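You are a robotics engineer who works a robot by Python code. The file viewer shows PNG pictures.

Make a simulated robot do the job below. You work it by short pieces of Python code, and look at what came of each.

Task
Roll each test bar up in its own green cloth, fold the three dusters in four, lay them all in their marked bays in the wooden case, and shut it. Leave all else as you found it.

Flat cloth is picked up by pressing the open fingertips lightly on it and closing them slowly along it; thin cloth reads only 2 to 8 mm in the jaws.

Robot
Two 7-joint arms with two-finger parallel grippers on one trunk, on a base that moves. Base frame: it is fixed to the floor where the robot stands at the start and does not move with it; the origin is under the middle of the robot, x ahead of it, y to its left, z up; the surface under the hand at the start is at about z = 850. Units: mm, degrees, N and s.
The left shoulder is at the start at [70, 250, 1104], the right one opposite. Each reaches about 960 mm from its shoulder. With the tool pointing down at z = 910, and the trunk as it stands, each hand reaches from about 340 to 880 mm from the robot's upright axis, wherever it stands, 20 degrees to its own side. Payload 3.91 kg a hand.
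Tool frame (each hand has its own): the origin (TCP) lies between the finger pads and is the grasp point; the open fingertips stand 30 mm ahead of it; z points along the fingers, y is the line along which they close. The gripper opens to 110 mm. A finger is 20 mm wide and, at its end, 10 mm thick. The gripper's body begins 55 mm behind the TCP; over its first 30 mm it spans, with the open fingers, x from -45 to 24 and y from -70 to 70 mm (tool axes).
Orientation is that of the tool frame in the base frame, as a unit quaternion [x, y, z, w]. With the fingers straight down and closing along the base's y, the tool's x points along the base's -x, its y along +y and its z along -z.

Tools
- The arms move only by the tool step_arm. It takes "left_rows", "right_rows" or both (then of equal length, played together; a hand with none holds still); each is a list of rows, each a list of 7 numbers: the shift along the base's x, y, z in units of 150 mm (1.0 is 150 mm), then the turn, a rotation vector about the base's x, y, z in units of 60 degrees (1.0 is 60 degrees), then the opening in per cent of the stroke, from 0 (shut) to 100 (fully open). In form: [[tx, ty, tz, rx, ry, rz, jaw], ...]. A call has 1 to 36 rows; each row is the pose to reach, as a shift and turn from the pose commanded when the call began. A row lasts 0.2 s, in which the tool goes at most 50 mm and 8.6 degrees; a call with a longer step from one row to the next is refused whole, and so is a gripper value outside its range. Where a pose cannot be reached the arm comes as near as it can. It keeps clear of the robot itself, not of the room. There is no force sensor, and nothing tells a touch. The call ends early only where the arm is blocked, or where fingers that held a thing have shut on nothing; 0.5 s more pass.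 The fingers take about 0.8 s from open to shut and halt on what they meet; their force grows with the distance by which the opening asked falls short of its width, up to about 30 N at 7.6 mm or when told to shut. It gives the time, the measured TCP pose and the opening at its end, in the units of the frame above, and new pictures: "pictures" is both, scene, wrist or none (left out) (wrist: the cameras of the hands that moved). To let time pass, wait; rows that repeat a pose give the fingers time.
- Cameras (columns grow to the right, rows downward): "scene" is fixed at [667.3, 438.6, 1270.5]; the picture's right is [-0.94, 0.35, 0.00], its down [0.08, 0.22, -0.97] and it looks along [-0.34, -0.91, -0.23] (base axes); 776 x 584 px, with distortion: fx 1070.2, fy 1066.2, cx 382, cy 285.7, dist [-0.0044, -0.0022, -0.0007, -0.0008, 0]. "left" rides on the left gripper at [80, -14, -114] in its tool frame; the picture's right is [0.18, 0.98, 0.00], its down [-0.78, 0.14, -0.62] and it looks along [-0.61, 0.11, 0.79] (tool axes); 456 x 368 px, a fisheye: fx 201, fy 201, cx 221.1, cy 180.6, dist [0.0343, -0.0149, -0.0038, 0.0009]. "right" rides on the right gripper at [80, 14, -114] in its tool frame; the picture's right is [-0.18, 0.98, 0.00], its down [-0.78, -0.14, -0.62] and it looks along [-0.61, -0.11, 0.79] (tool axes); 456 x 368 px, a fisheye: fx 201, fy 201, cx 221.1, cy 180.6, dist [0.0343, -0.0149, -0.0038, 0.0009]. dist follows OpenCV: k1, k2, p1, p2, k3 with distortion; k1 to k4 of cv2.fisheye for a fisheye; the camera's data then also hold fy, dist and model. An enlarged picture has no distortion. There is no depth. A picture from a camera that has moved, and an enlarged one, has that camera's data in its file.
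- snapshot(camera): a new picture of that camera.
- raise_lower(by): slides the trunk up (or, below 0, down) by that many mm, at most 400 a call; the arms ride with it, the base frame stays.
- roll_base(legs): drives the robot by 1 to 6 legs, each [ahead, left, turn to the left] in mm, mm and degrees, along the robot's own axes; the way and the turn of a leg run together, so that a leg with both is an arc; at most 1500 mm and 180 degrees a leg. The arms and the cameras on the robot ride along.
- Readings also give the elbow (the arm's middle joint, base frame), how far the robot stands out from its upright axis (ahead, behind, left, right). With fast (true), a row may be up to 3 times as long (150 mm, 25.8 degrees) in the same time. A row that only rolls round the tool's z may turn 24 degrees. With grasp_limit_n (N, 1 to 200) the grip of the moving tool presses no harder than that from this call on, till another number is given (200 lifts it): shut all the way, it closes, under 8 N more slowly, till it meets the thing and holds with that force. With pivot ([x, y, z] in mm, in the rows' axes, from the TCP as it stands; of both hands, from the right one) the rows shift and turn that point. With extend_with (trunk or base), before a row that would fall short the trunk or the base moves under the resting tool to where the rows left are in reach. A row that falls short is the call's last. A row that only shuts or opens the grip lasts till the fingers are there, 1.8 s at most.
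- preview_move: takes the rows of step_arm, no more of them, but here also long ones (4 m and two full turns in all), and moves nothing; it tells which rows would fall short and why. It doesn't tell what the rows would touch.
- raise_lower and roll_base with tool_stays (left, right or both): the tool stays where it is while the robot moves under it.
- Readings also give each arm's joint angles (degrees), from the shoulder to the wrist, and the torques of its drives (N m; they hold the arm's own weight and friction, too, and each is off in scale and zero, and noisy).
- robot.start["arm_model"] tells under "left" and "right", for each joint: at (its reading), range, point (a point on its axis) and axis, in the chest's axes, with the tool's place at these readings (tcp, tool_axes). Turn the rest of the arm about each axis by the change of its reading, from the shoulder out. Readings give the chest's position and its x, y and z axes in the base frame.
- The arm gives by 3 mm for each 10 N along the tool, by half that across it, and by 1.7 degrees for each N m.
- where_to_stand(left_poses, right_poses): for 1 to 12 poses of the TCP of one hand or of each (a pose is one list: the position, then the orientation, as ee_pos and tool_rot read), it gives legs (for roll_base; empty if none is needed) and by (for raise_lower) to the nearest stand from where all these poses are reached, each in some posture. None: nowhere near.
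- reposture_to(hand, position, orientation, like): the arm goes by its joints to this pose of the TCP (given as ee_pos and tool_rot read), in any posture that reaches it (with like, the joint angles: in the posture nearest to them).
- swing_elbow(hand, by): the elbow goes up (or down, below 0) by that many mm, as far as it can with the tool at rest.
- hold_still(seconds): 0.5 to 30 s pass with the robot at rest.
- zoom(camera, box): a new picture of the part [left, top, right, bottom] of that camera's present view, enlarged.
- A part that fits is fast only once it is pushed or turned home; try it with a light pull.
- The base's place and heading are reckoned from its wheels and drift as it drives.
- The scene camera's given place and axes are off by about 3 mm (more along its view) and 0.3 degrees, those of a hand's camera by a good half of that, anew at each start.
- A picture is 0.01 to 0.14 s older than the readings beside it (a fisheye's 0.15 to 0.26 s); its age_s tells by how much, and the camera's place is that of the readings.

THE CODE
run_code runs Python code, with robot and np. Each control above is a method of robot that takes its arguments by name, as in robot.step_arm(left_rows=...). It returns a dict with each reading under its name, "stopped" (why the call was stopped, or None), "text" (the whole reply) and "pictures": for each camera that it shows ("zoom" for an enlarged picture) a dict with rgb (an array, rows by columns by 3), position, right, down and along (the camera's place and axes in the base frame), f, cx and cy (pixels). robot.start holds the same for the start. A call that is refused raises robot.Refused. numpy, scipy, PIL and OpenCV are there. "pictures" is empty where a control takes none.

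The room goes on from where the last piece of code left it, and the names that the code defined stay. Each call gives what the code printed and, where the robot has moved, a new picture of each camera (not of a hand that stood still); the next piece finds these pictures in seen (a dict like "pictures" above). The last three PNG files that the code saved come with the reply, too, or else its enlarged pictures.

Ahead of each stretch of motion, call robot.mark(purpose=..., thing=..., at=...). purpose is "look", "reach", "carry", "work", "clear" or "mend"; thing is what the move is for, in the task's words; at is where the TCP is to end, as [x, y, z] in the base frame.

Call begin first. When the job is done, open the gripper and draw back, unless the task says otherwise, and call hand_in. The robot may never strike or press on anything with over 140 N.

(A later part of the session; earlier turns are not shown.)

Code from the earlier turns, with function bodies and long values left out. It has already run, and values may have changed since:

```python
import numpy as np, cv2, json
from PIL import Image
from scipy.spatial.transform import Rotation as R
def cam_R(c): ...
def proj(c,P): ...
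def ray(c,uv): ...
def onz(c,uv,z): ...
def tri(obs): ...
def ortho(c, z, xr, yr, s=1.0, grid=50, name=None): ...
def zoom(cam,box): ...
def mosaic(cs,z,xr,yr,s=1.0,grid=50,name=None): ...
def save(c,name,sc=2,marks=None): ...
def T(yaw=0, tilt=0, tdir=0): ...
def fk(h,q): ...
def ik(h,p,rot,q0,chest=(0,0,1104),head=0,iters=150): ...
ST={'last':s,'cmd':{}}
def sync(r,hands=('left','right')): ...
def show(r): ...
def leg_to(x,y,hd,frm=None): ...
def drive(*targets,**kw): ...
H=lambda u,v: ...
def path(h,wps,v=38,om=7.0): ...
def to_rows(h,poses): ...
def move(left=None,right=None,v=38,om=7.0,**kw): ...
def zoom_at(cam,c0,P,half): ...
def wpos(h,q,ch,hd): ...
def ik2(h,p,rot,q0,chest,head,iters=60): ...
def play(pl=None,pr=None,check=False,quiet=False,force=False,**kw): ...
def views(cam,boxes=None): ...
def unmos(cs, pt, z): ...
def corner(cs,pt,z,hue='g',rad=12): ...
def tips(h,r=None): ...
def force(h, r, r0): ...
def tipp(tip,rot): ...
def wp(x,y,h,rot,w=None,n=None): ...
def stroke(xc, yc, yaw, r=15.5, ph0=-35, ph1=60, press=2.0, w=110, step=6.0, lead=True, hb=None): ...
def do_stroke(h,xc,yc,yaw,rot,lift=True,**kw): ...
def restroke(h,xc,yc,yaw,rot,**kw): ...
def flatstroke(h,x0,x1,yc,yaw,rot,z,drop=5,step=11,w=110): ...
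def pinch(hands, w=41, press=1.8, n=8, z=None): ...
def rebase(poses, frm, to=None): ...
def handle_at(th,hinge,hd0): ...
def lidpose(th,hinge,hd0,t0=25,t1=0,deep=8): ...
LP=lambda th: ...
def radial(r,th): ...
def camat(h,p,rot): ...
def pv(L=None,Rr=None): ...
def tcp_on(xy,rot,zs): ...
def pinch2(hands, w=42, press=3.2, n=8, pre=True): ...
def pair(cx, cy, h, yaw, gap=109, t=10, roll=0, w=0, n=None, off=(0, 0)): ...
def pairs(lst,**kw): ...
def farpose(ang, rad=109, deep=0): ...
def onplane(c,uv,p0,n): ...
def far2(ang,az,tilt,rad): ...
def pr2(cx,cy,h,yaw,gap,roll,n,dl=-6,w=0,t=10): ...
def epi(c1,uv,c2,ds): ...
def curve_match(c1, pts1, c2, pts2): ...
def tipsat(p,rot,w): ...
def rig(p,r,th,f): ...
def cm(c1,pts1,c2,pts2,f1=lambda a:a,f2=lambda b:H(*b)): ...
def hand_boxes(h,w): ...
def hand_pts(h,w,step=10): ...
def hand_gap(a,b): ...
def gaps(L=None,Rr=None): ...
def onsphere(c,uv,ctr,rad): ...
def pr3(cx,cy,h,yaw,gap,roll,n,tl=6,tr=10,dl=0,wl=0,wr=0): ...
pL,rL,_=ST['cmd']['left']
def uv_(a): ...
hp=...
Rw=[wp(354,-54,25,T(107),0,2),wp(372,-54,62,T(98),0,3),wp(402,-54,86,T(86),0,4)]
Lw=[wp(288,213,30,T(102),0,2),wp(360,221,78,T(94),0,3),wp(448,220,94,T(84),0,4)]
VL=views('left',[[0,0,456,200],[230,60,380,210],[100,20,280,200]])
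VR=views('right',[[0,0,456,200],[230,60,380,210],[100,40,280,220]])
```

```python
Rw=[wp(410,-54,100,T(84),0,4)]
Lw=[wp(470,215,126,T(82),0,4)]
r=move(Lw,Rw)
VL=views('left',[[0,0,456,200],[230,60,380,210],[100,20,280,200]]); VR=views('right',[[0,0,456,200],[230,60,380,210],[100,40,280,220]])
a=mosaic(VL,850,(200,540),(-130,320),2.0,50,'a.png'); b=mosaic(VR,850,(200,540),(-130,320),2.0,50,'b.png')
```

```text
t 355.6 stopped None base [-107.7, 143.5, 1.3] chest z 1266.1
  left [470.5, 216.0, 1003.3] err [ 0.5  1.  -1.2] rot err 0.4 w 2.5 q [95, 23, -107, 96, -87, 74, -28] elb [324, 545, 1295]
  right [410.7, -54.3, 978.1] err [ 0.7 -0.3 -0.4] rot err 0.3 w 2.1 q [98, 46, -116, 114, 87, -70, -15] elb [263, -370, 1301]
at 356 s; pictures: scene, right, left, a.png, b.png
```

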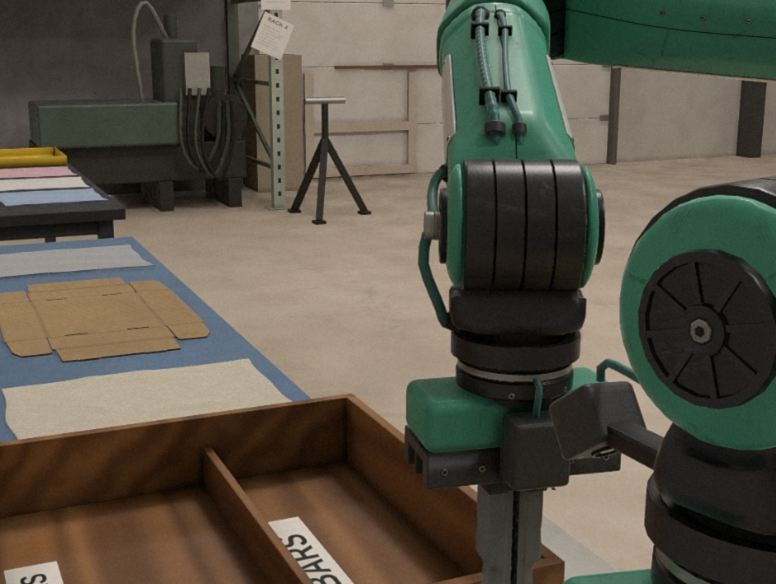

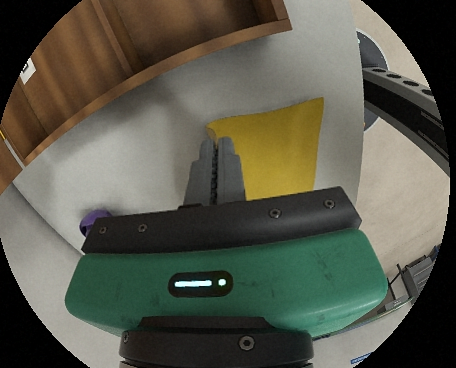

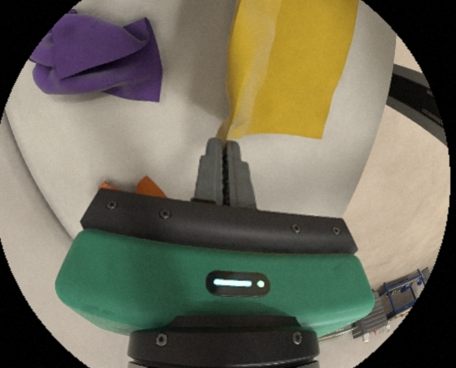

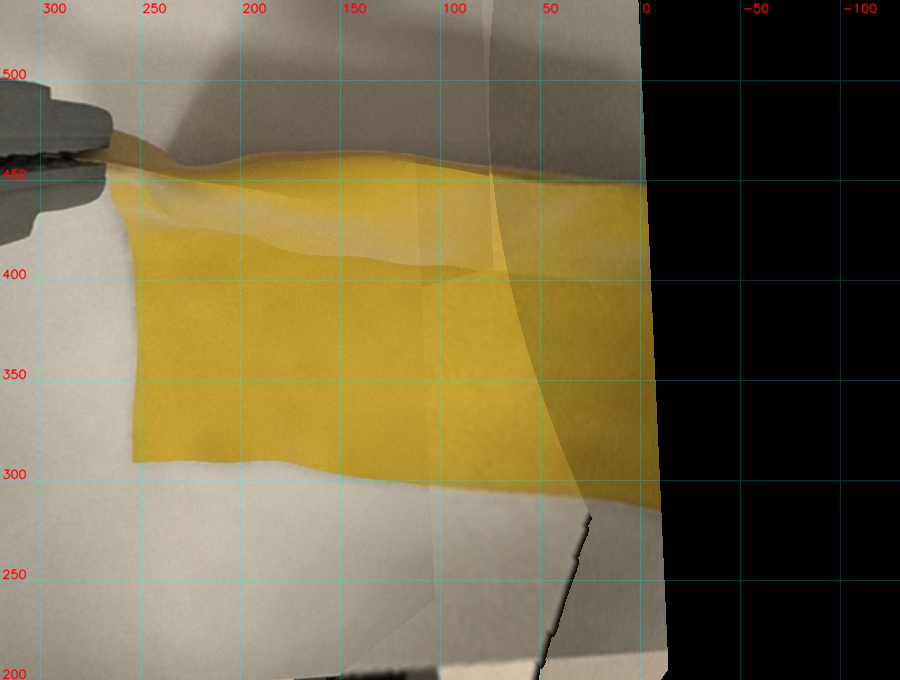

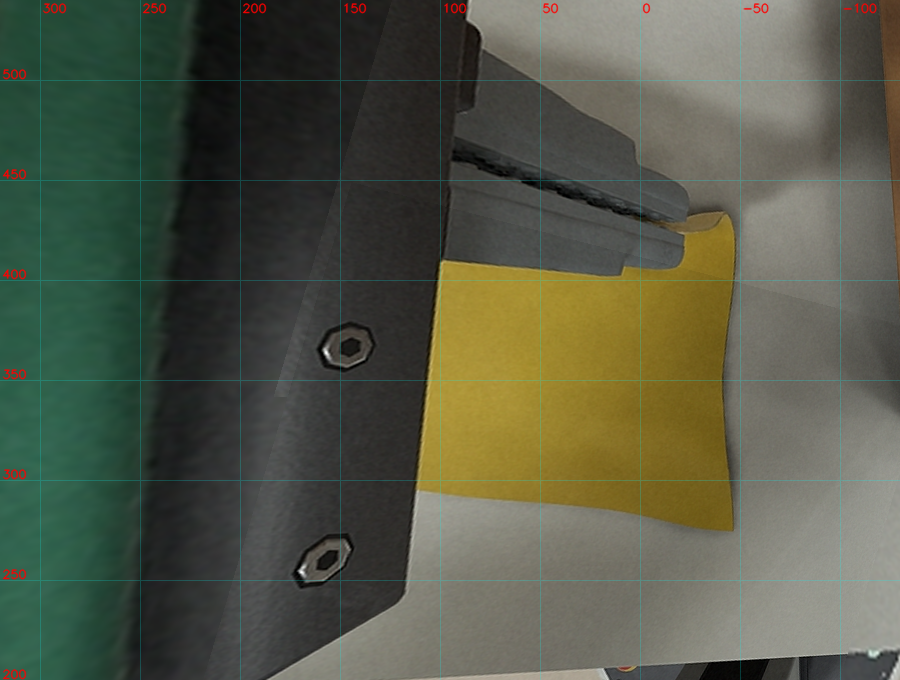

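```python
Rw=[wp(372,-50,80,T(84),0,3),wp(341,-46,44,T(84),0,3),wp(328,-45,11,T(84),0,3),wp(325,-45,11,T(84),30,3),wp(312,-43,50,T(80),40,2)]
Lw=[wp(416,226,94,T(83),0,3),wp(376,233,48,T(84),0,3),wp(361,235,10,T(84),0,3),wp(358,235,10,T(84),30,3),wp(346,236,50,T(88),40,2)]
Rw+=[wp(315,60,135,T(45,5,0),42,7),wp(320,205,125,T(5,10,-6),42,7)]
Lw+=[wp(410,245,135,T(130,5,174),42,7),wp(440,215,125,T(174,10,174),42,7)]
print(gaps(Lw,Rw))
robot.mark(purpose='work',thing='yellow duster',at=[328.,-45.,889.])
r=move(Lw,Rw)
VL=views('left'); VR=views('right')
a=mosaic(VL,851,(200,540),(-130,320),2.0,50,'a.png'); b=mosaic(VR,851,(200,540),(-130,320),2.0,50,'b.png')
```

```text
[126, 127, 128, 129, 130, 130, 131, 131, 131, 131, 131, 131, 131, 130, 128, 125, 123, 125, 118, 101, 88, 77, 58, 46, 45, 51, 51, 54]
t 362.6 stopped None base [-107.7, 143.5, 1.3] chest z 1263.7
  left [445.1, 214.9, 1001.5] err [-0.1  0.4 -1.5] rot err 0.2 w 40.3 q [96, 22, -109, 94, -76, 78, 61] elb [327, 534, 1298]
  right [314.7, 205.2, 1002.4] err [-0.1 -0.3 -0.6] rot err 0.3 w 40.1 q [94, 9, -105, 115, 77, -80, 104] elb [364, -141, 1283]
at 363 s; pictures: scene, right, left, a.png, b.png
```

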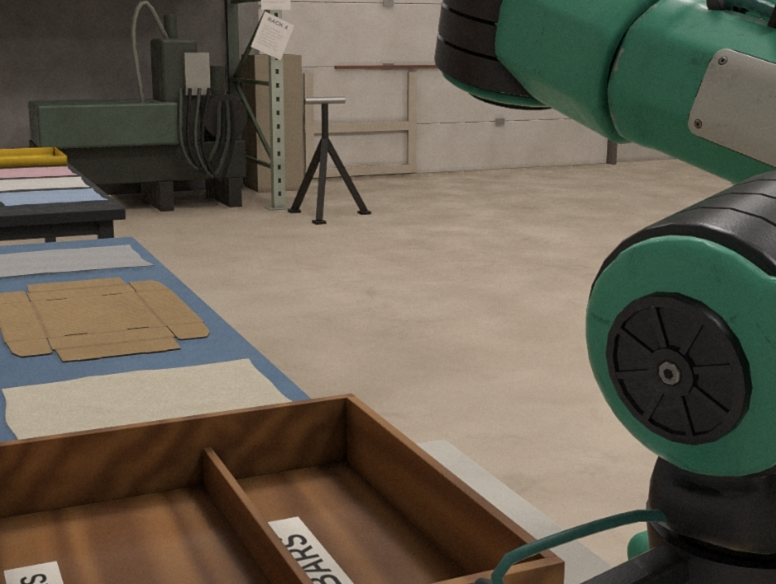

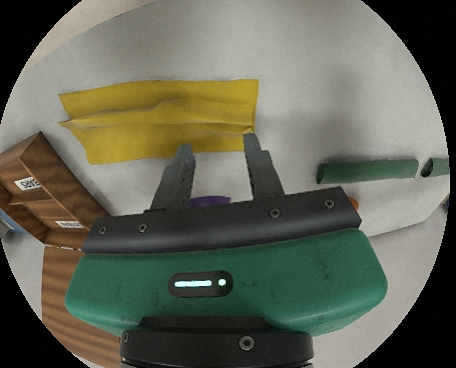

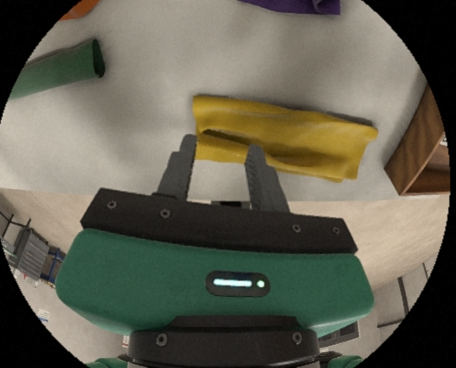

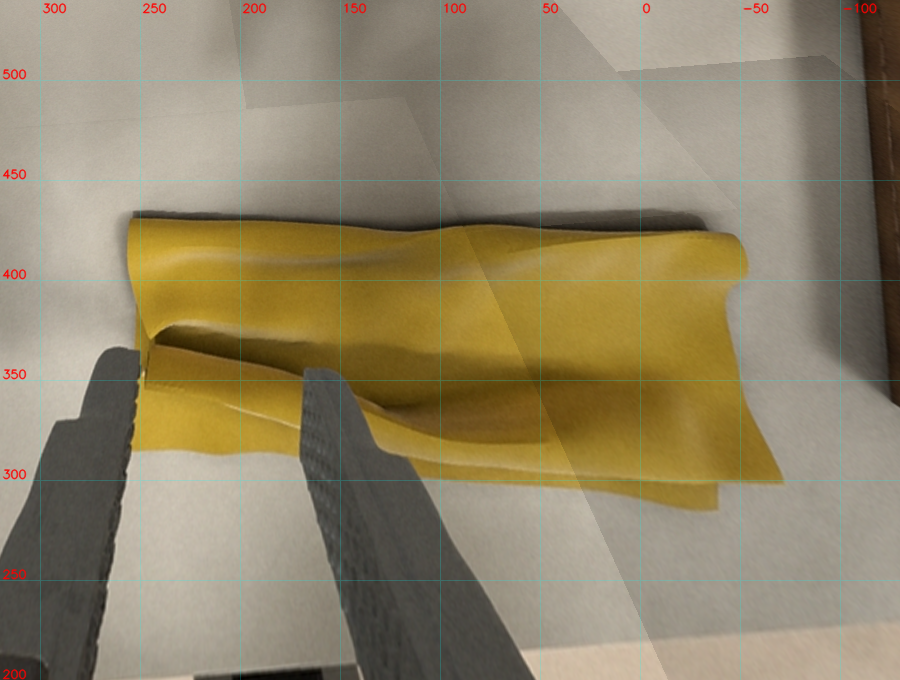

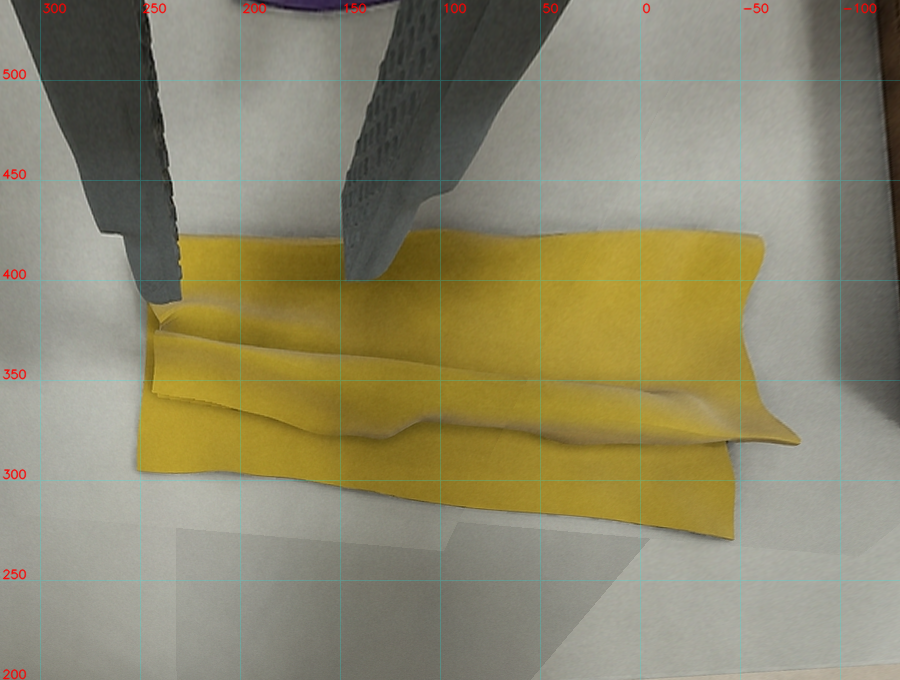

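```python
z1=zoom('right',[50,60,170,180]); z2=zoom('right',[150,60,270,180]); z3=zoom('left',[180,80,300,200]); z4=zoom('left',[270,80,390,200])
def two(a,b,name,s=800): Image.fromarray(np.hstack([cv2.resize(c['rgb'],(s,int(s*c['rgb'].shape[0]/c['rgb'].shape[1])),interpolation=cv2.INTER_CUBIC) for c in (a,b)])).save(name)
two(z1,z2,'a.png'); two(z3,z4,'b.png')
```

```text
at 363 s; pictures: a.png, b.png
```

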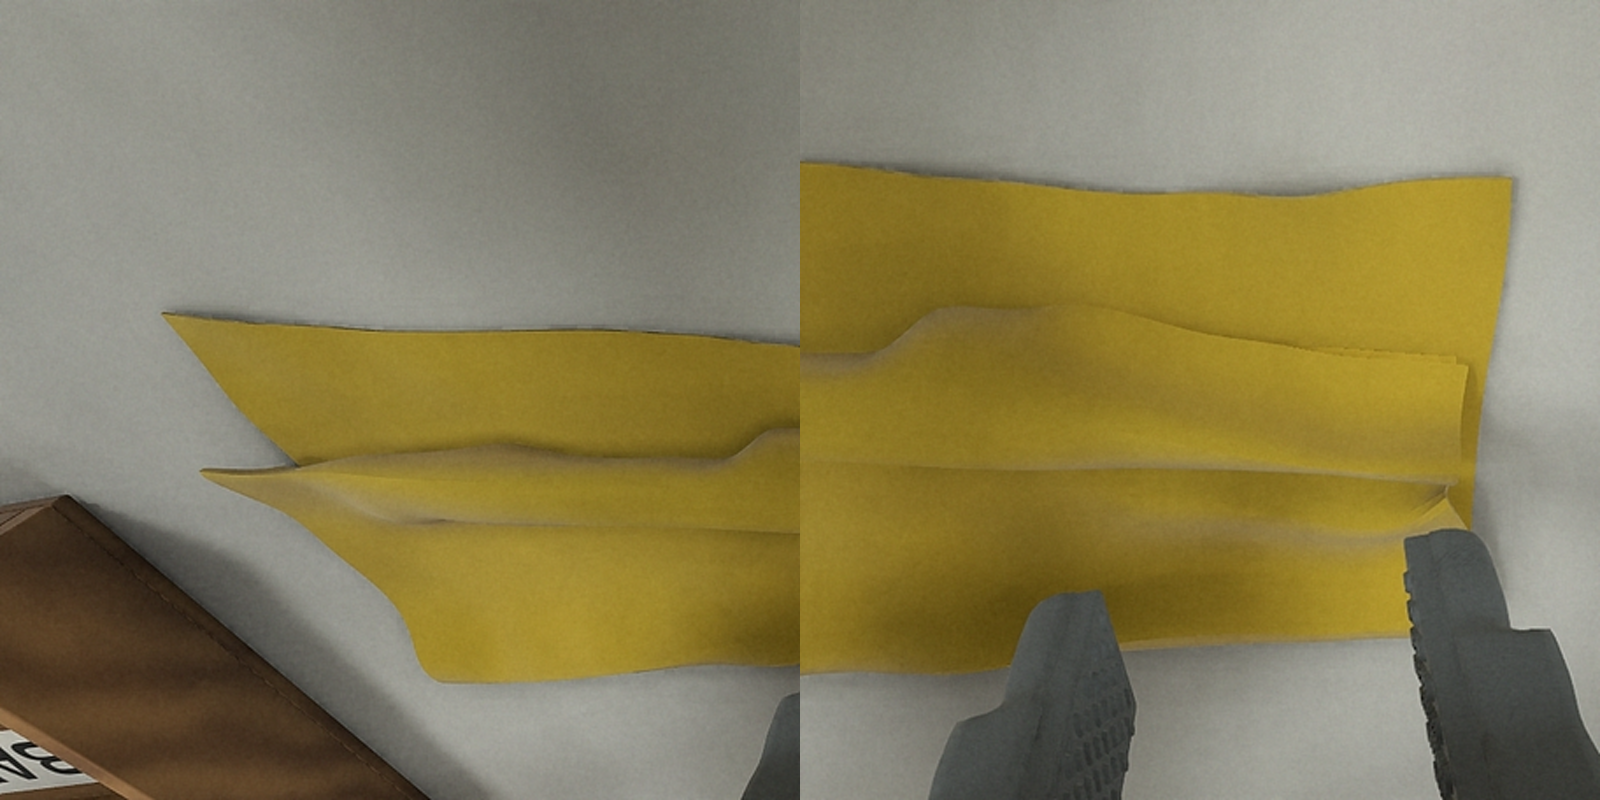

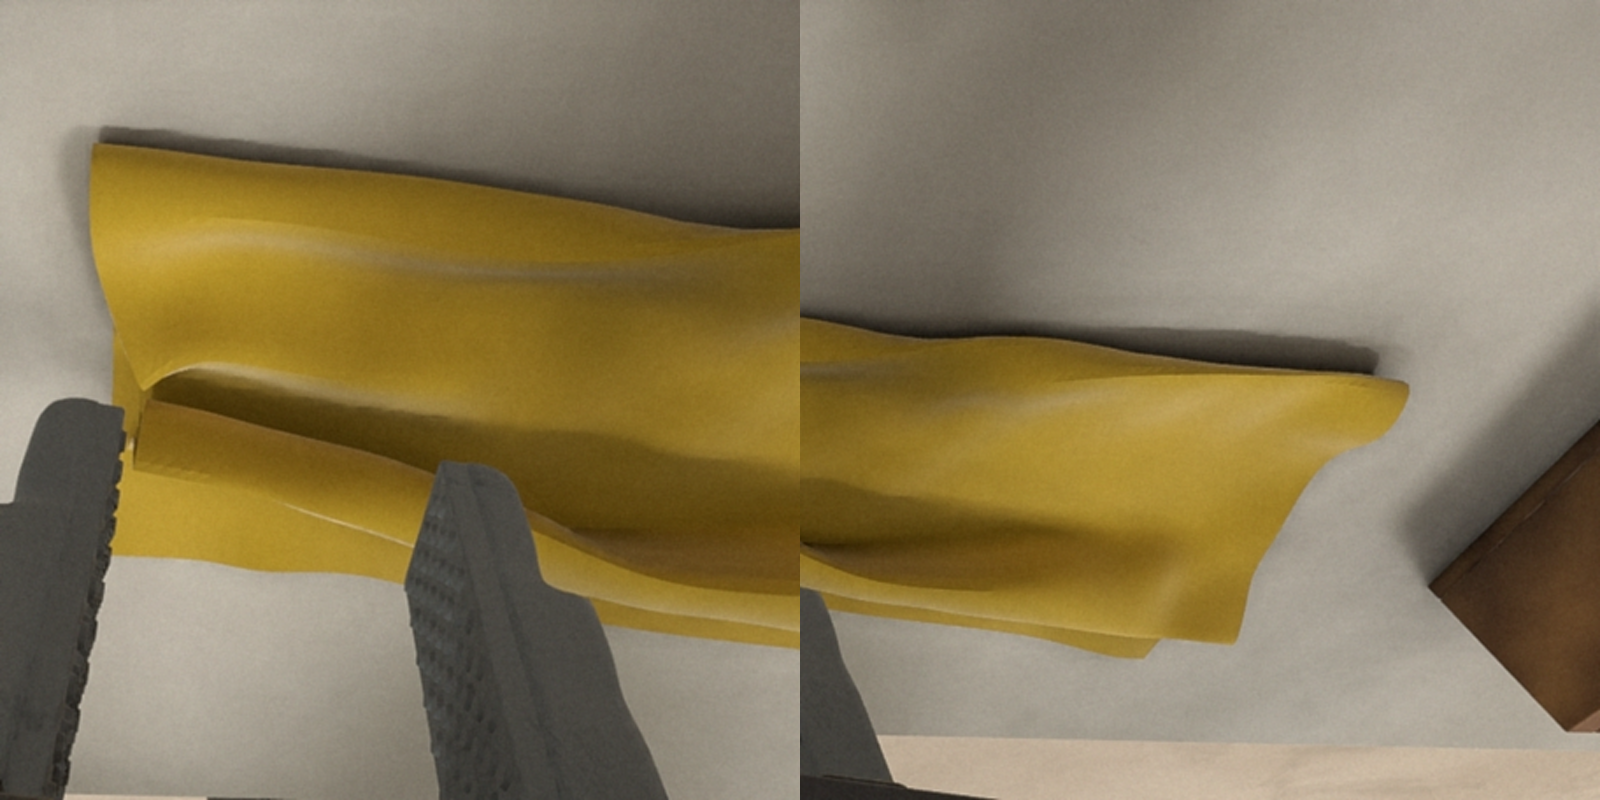

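```python
Rw=[wp(310,90,135,T(65,5,0),42,9),wp(305,-15,100,T(128),42,9)]
Lw=[wp(400,245,135,T(110,5,174),42,9),wp(345,235,100,T(25),42,11)]
print(gaps(Lw,Rw))
robot.mark(purpose='mend',thing='yellow duster',at=[300.,-22.,878.])
r=move(Lw,Rw)
VL=views('left',[[0,0,456,200],[160,40,300,180]]); VR=views('right',[[0,0,456,200],[150,40,290,180]])
a=mosaic(VL,850,(260,420),(150,310),5.0,20,'a.png'); b=mosaic(VR,850,(230,390),(-90,70),5.0,20,'b.png')
```

```text
[50, 48, 40, 30, 32, 43, 47, 57, 69, 81, 72, 63, 61, 67, 70, 75, 84, 95, 107, 115, 114, 113]
t 368.2 stopped None base [-107.7, 143.5, 1.3] chest z 1264.8
  left [345.6, 234.9, 977.4] err [ 0.6 -0.1 -1.1] rot err 0.5 w 40.3 q [94, 30, -110, 118, -95, 73, -68] elb [306, 585, 1283]
  right [305.8, -15.2, 978.2] err [ 0.8 -0.2 -0.3] rot err 0.4 w 40.1 q [100, 43, -119, 130, 81, -69, -40] elb [273, -357, 1309]
at 368 s; pictures: scene, right, left, a.png, b.png
```

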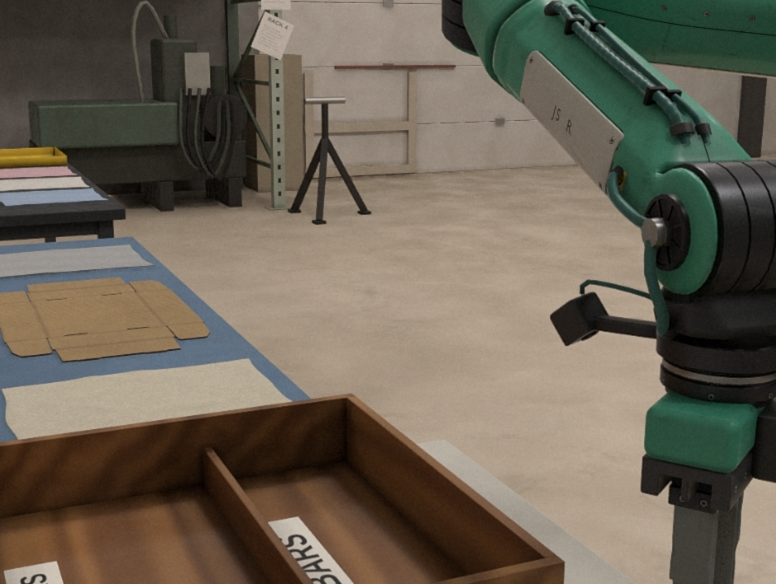

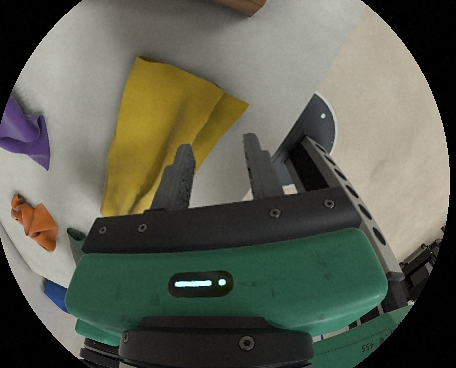

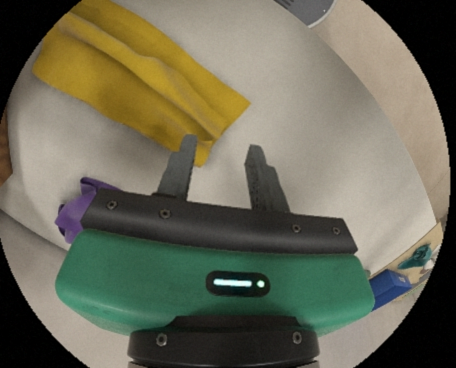

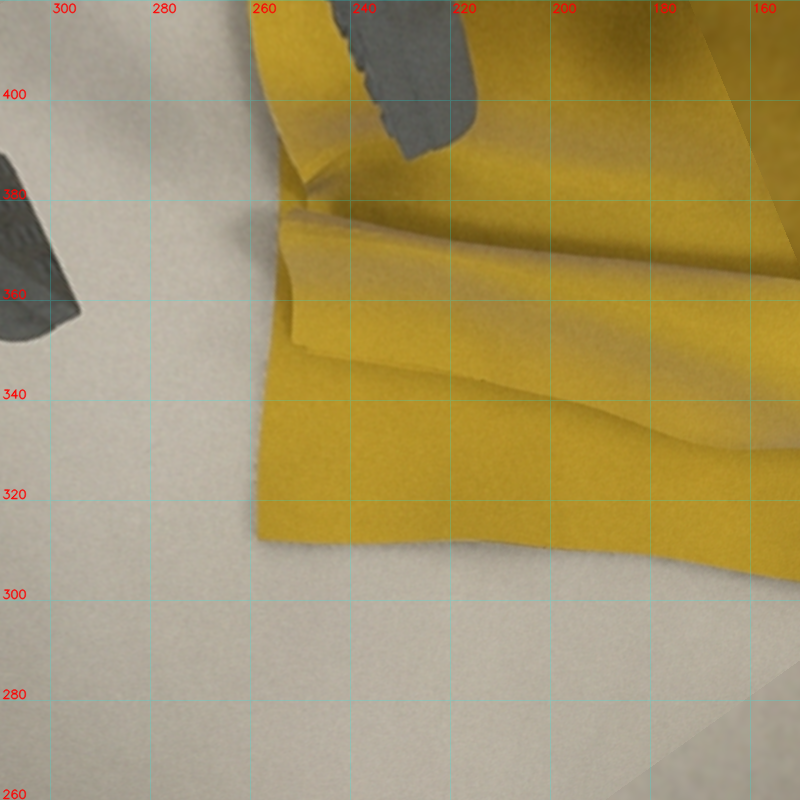

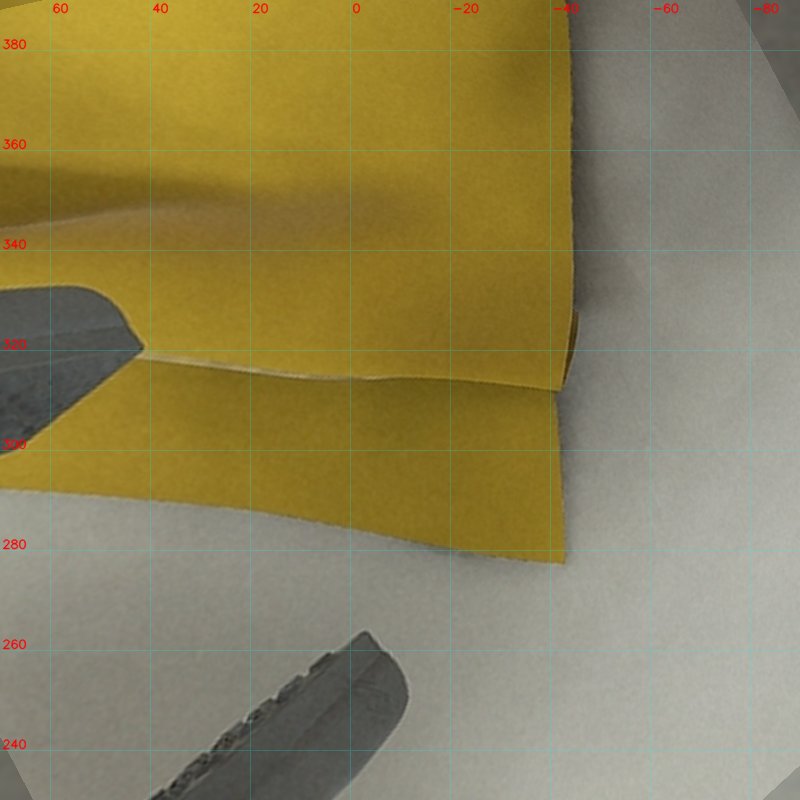

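```python
hp={'right':(np.array([294.,-14]),T(168),22*uv_(78)),'left':(np.array([323.,227]),T(4),22*uv_(-86))}
robot.mark(purpose='mend',thing='yellow duster',at=[294.,-14.,877.])
r=move([([*hp['left'][0],905],T(4),42,4)],[([*hp['right'][0],905],T(168),42,6)],quiet=True)
try:
    r=pinch(hp,w=42,press=2.8,z={'left':878.2,'right':879})
except RuntimeError as e: print(e)
```

```text
right z 879.8 err 3.6 [-0.5 -5.1 16.1]
left z 877.6 err 2.2 [ 0.9  2.  10.8]
t 374.6 stopped None base [-107.7, 143.5, 1.3] chest z 1263.0
  left [324.2, 205.6, 877.7] err [-0.3  0.5  2.3] rot err 0.4 w 2.9 q [85, 23, -116, 113, -106, 67, -82] elb [324, 541, 1224]
  right [298.5, 7.3, 880.0] err [-0.1 -0.2  3.8] rot err 0.4 w 2.5 q [91, 35, -125, 124, 70, -62, -73] elb [307, -313, 1256]
at 375 s; pictures: scene, right, left
```

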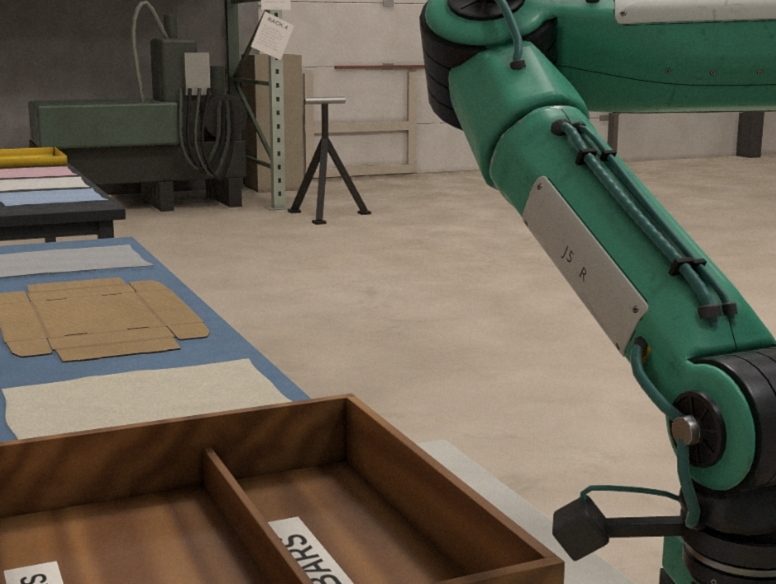

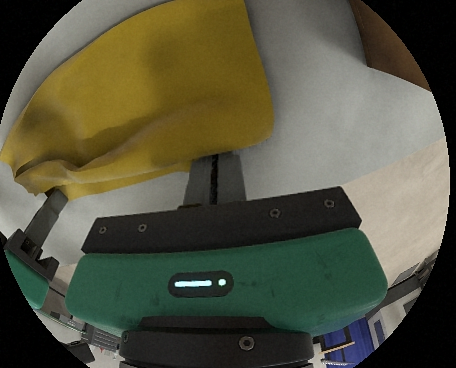

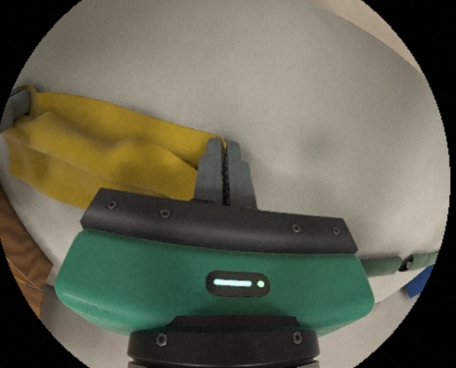

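```python
Rw=[wp(305,9,50,T(163),0,3),wp(370,10,190,T(140,8,90),0,5),wp(440,10,325,T(115,15,90),0,6)]
Lw=[wp(328,203,50,T(9),0,3),wp(382,203,190,T(35,8,270),0,5),wp(447,203,325,T(62,15,270),0,6)]
print(gaps(Lw,Rw))
robot.mark(purpose='work',thing='yellow duster',at=[float(v) for v in Rw[-1][0]])
r=move(Lw,Rw)
r=robot.hold_still(seconds=0.5); ST['last']=r
zl=zoom('left',[60,0,330,230]); zr=zoom('right',[90,0,360,230]); save(zl,'a.png',2); save(zr,'b.png',2)
```

```text
[49, 47, 45, 47, 51, 58, 67, 76, 85, 96, 100, 102, 104, 105]
t 377.9 stopped None base [-107.7, 143.5, 1.3] chest z 1263.8
  left [447.7, 211.1, 1201.7] err [ 0.7  0.3 -0.8] rot err 0.2 w 2.9 q [107, 32, -93, 101, -69, 79, -51] elb [285, 596, 1364]
  right [440.2, 1.2, 1201.9] err [ 0.2 -1.  -0.6] rot err 0.2 w 2.1 q [115, 45, -104, 108, 115, -76, -54] elb [243, -365, 1387]
at 378 s; pictures: scene, right, left, a.png, b.png
```

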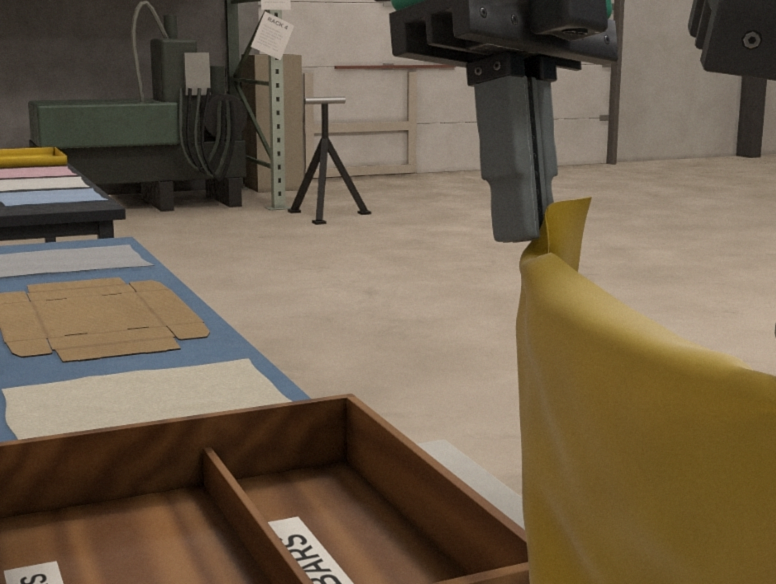

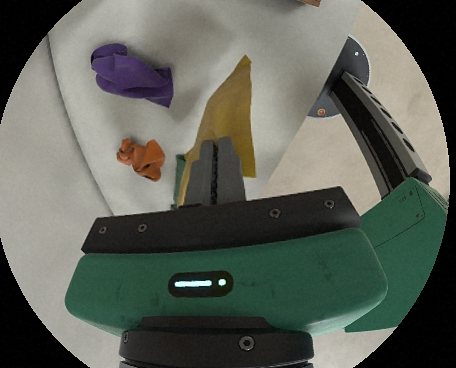

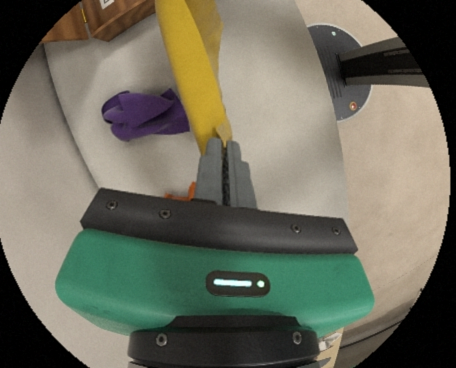

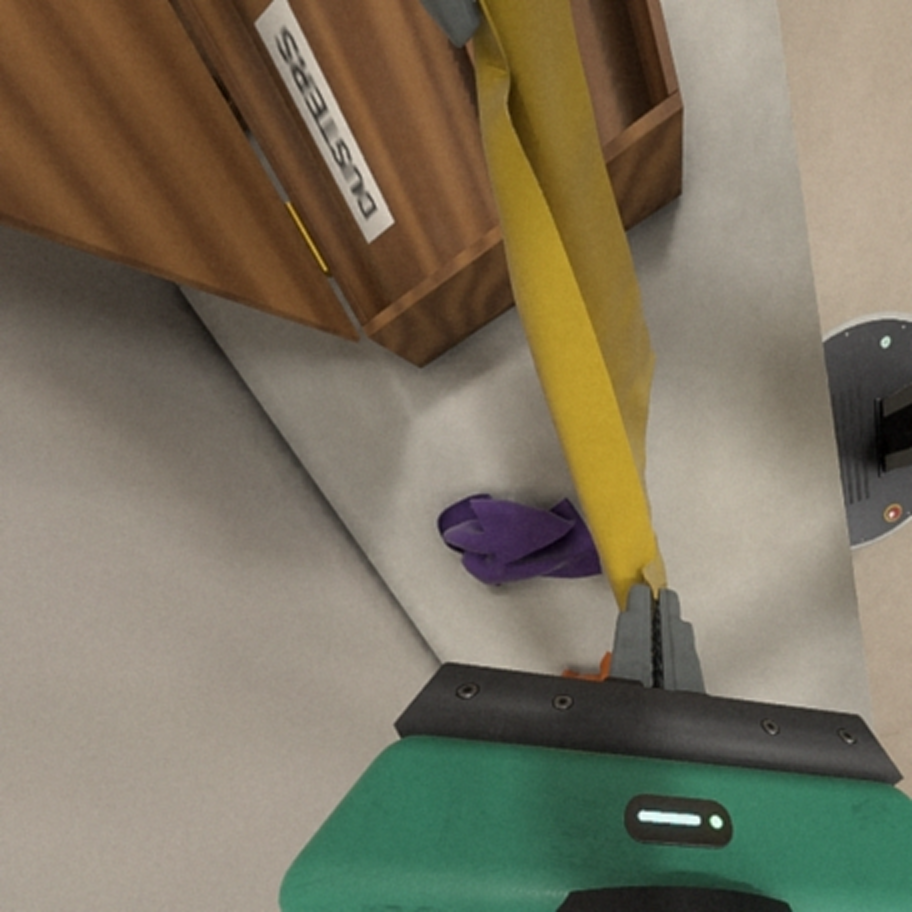

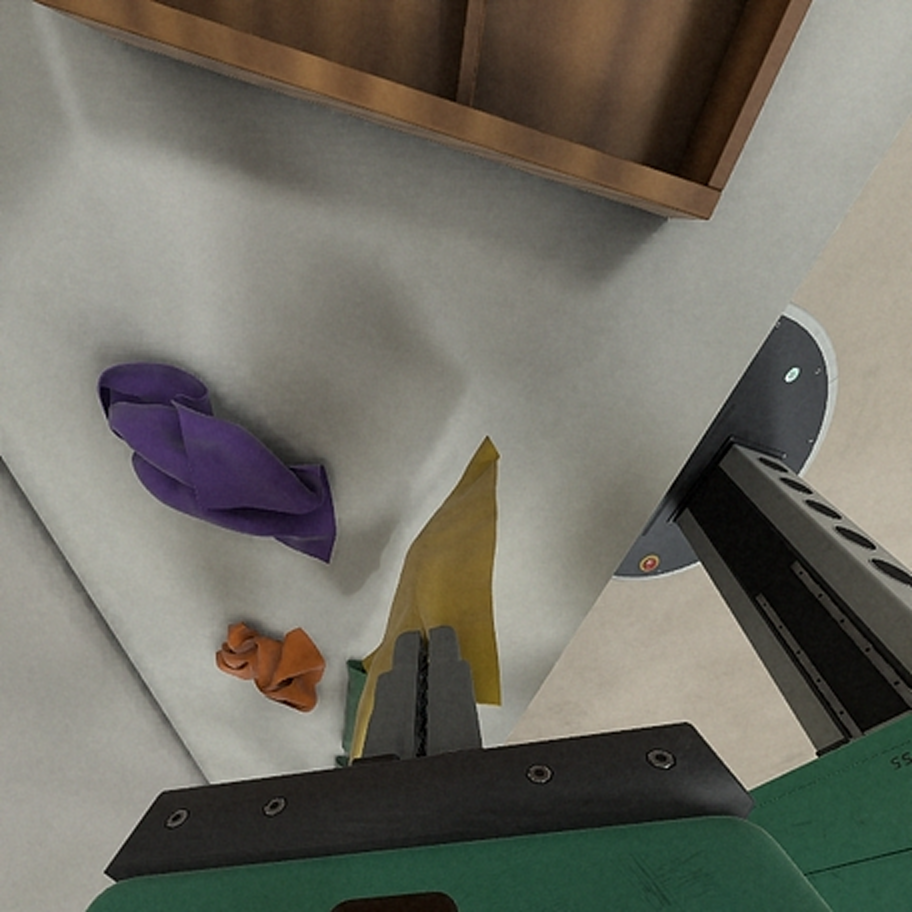

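```python
tR=np.array([440,10,1173.]); tL=np.array([440,203,1173.])
for rad in (285,300):
    print(rad,'R corner',onsphere(zr,H(487,437),tR,rad),'L corner',onsphere(zr,H(500,704),tL,rad))
z1=zoom('right',[215,45,275,105]); z2=zoom('right',[215,135,275,195]); two(z1,z2,'a.png',600)
```

```text
285 R corner [411.   8. 890.] L corner [286. 289. 949.]
300 R corner [409.  12. 875.] L corner [281. 302. 938.]
at 379 s; pictures: a.png
```

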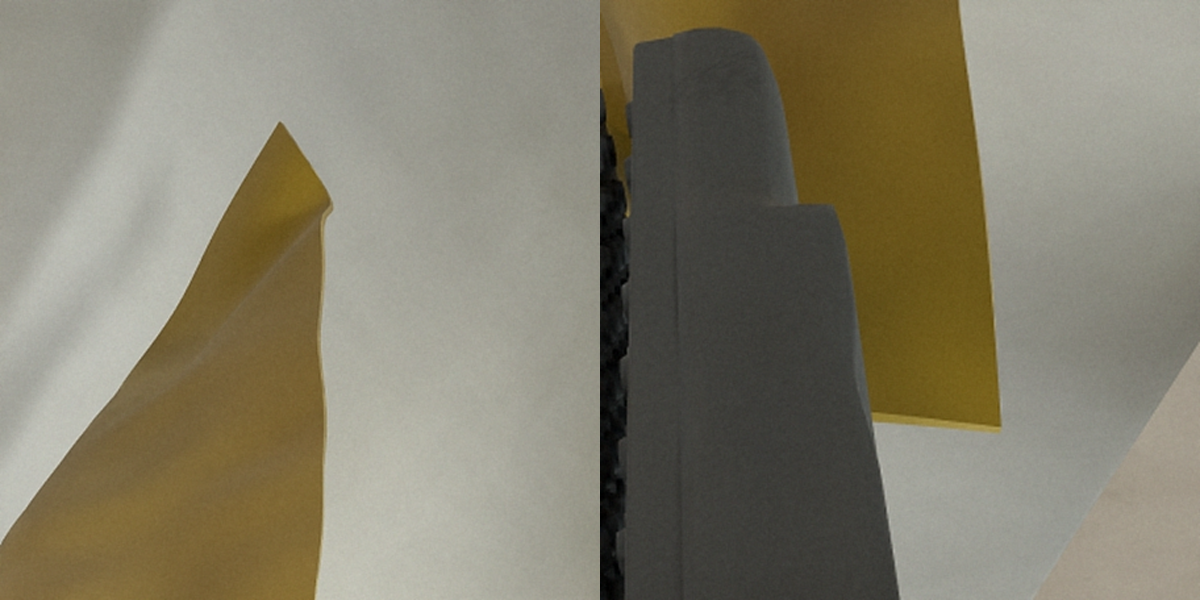

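```python
def both(x,h,yr,yl,t,n,y0=10,y1=203,lean=0,w=0,dx=7):
    Q=R.from_euler('y',-lean,degrees=True)   # lean>0: fingers point toward +x
    return wp(x+dx,y1,h,Q*T(yl,t,270),w,n),wp(x,y0,h,Q*T(yr,t,90),w,n)
ps=[both(478,312,128,50,10,3),both(455,280,135,43,8,3,lean=5),both(395,235,138,40,6,3,lean=10),both(325,175,135,43,6,3,lean=10),both(262,105,130,48,6,4,lean=0)]
Lw=[p[0] for p in ps]; Rw=[p[1] for p in ps]; print(gaps(Lw,Rw))
robot.mark(purpose='work',thing='yellow duster',at=[float(v) for v in Rw[-1][0]])
r=move(Lw,Rw)
VL=views('left',[[0,0,456,200],[60,60,220,220]]); VR=views('right',[[0,0,456,200],[60,20,240,200]])
a=mosaic(VL,850,(200,540),(-130,320),2.0,50,'a.png'); b=mosaic(VR,850,(200,540),(-130,320),2.0,50,'b.png')
```

```text
[101, 95, 91, 90, 87, 83, 79, 75, 73, 74, 75, 76, 77, 78, 77, 76]
t 383.0 stopped None base [-107.7, 143.5, 1.3] chest z 1263.8
  left [269.3, 207.1, 982.8] err [ 0.3  1.  -0.5] rot err 0.2 w 2.9 q [92, 29, -109, 130, -101, 69, -31] elb [308, 582, 1272]
  right [261.6, 6.4, 983.2] err [-0.4 -0.5 -0.1] rot err 0.2 w 2.1 q [99, 44, -118, 137, 78, -64, -34] elb [271, -360, 1303]
at 383 s; pictures: scene, right, left, a.png, b.png
```

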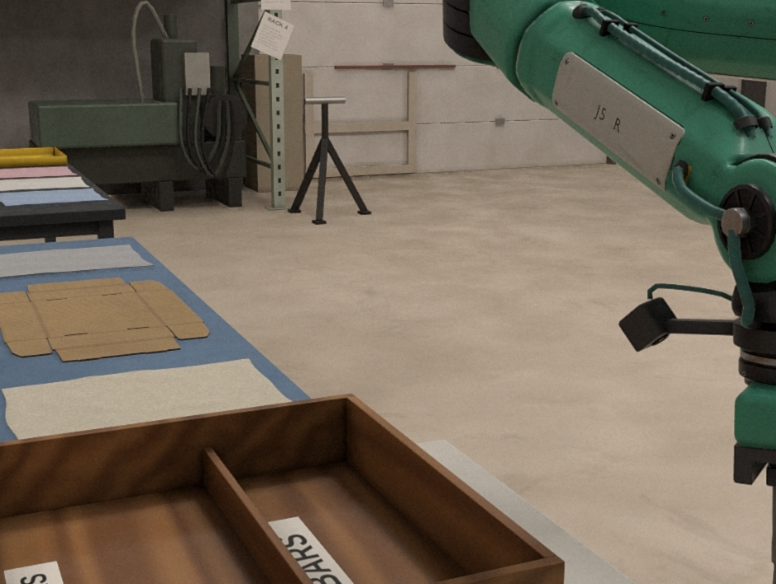

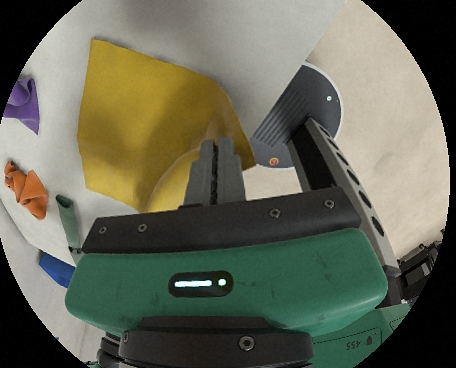

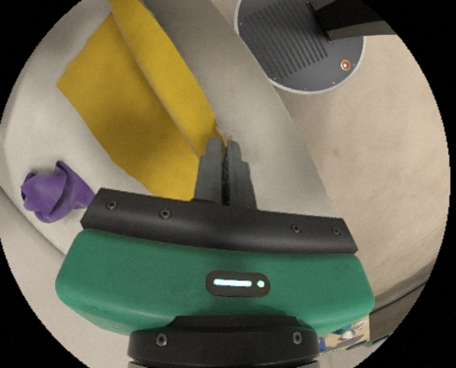

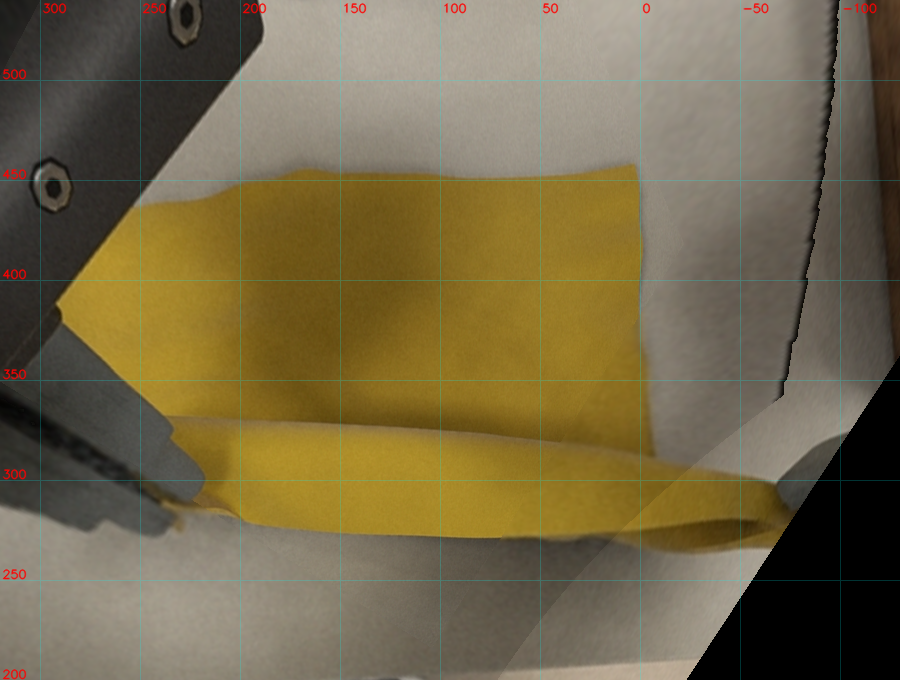

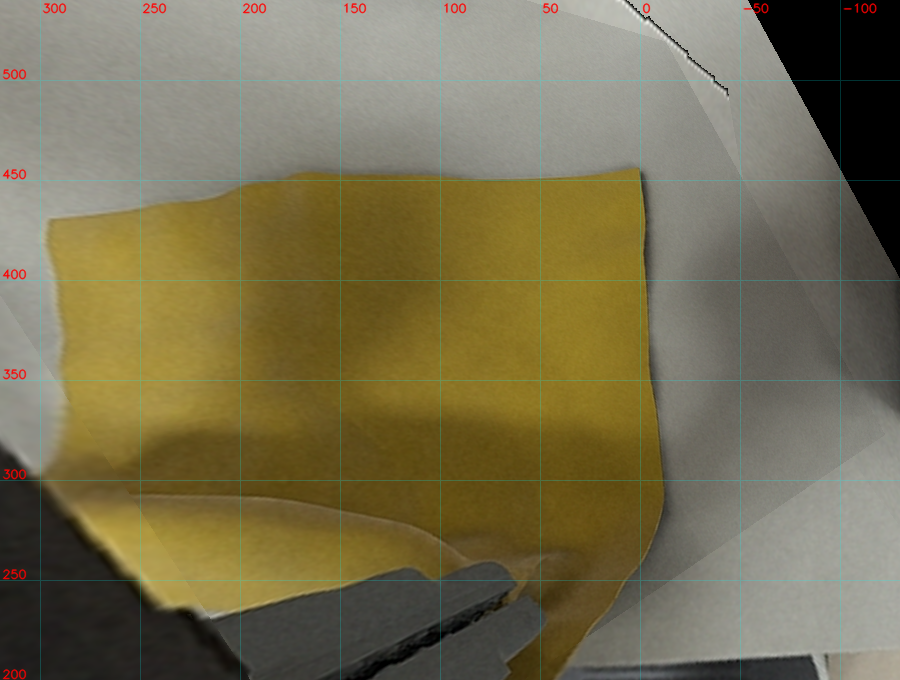

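```python
def two_wp(pr_,pl_,h,yr,yl,t,n,lean=0,w=0):
    Q=R.from_euler('y',-lean,degrees=True)
    return wp(pl_[0],pl_[1],h,Q*T(yl,t,270),w,n),wp(pr_[0],pr_[1],h,Q*T(yr,t,90),w,n)
ps=[two_wp((300,28),(296,220),134,115,65,10,4,lean=-5),two_wp((362,46),(350,237),120,97,85,14,4,lean=-15),two_wp((416,54),(398,244),62,84,98,16,4,lean=-28)]
Lw=[p[0] for p in ps]; Rw=[p[1] for p in ps]; print(gaps(Lw,Rw))
robot.mark(purpose='work',thing='yellow duster',at=[444.,50.,888.])
r=move(Lw,Rw)
VL=views('left',[[0,0,456,200],[110,60,290,220]]); VR=views('right',[[0,0,456,200],[110,50,290,220]])
a=mosaic(VL,850,(230,540),(-80,370),2.0,50,'a.png'); b=mosaic(VR,850,(230,540),(-80,370),2.0,50,'b.png')
```

```text
[75, 76, 78, 81, 83, 87, 93, 100, 104, 107, 109, 110]
t 386.8 stopped None base [-107.7, 143.5, 1.3] chest z 1263.0
  left [412.2, 252.4, 935.5] err [ 0.7  0.1 -0.5] rot err 0.1 w 2.7 q [82, 32, -103, 90, -64, 75, -28] elb [296, 597, 1212]
  right [429.8, 45.5, 935.4] err [ 0.3 -0.2 -0.6] rot err 0.4 w 2.1 q [87, 32, -111, 89, 122, -71, -33] elb [319, -292, 1240]
at 387 s; pictures: scene, right, left, a.png, b.png
```

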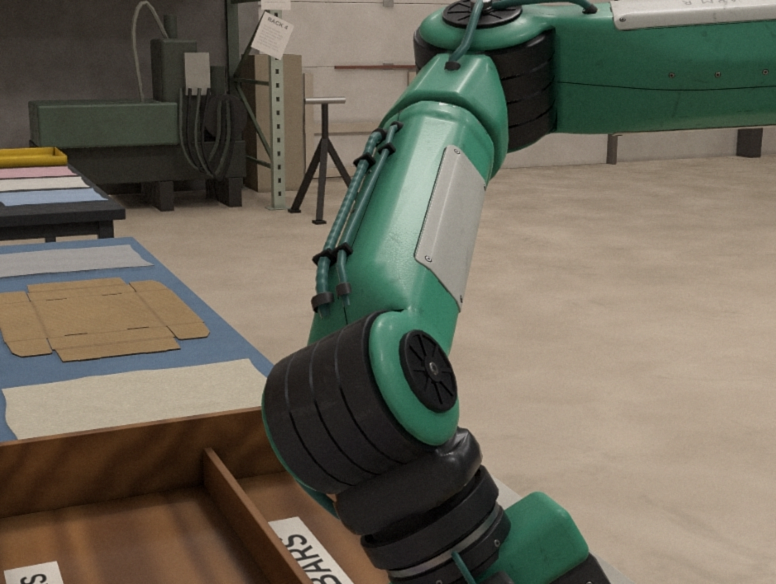

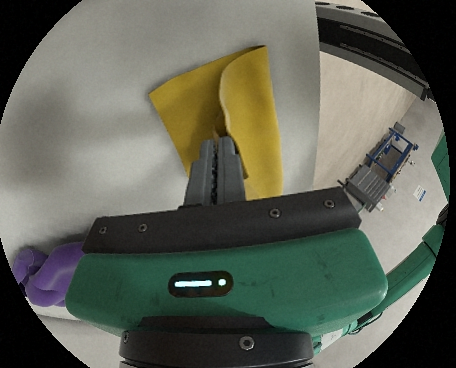

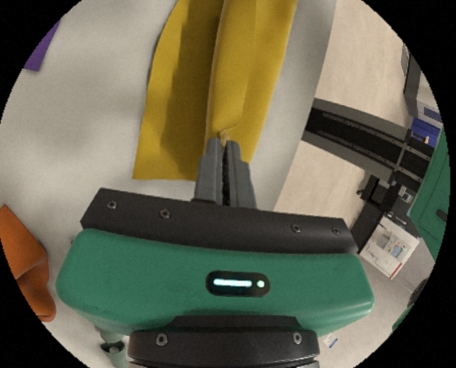

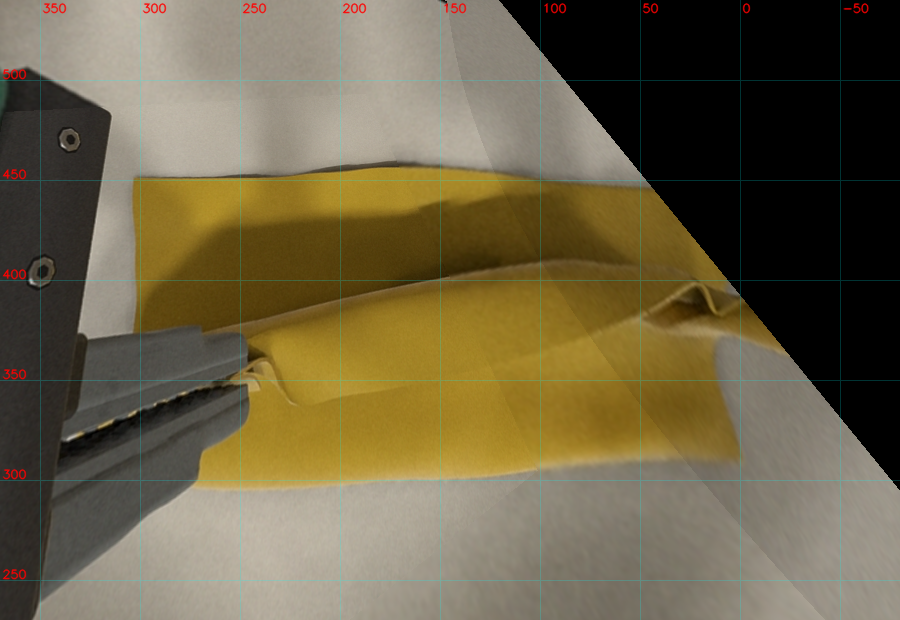

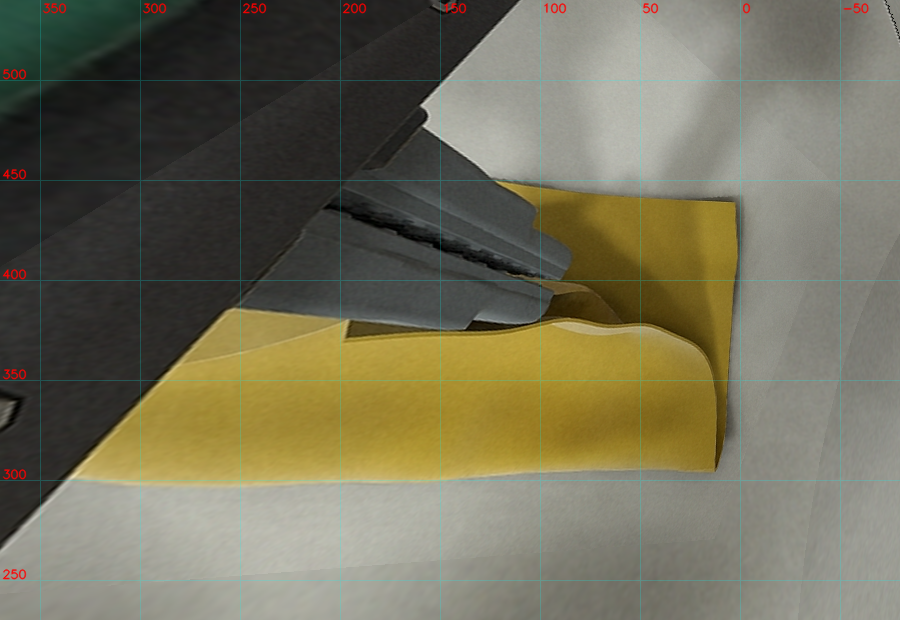

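```python
zl=zoom('left',[130,0,330,200]); zr=zoom('right',[130,30,310,210]); save(zl,'a.png',2); save(zr,'b.png',2)
```

```text
at 387 s; pictures: a.png, b.png
```

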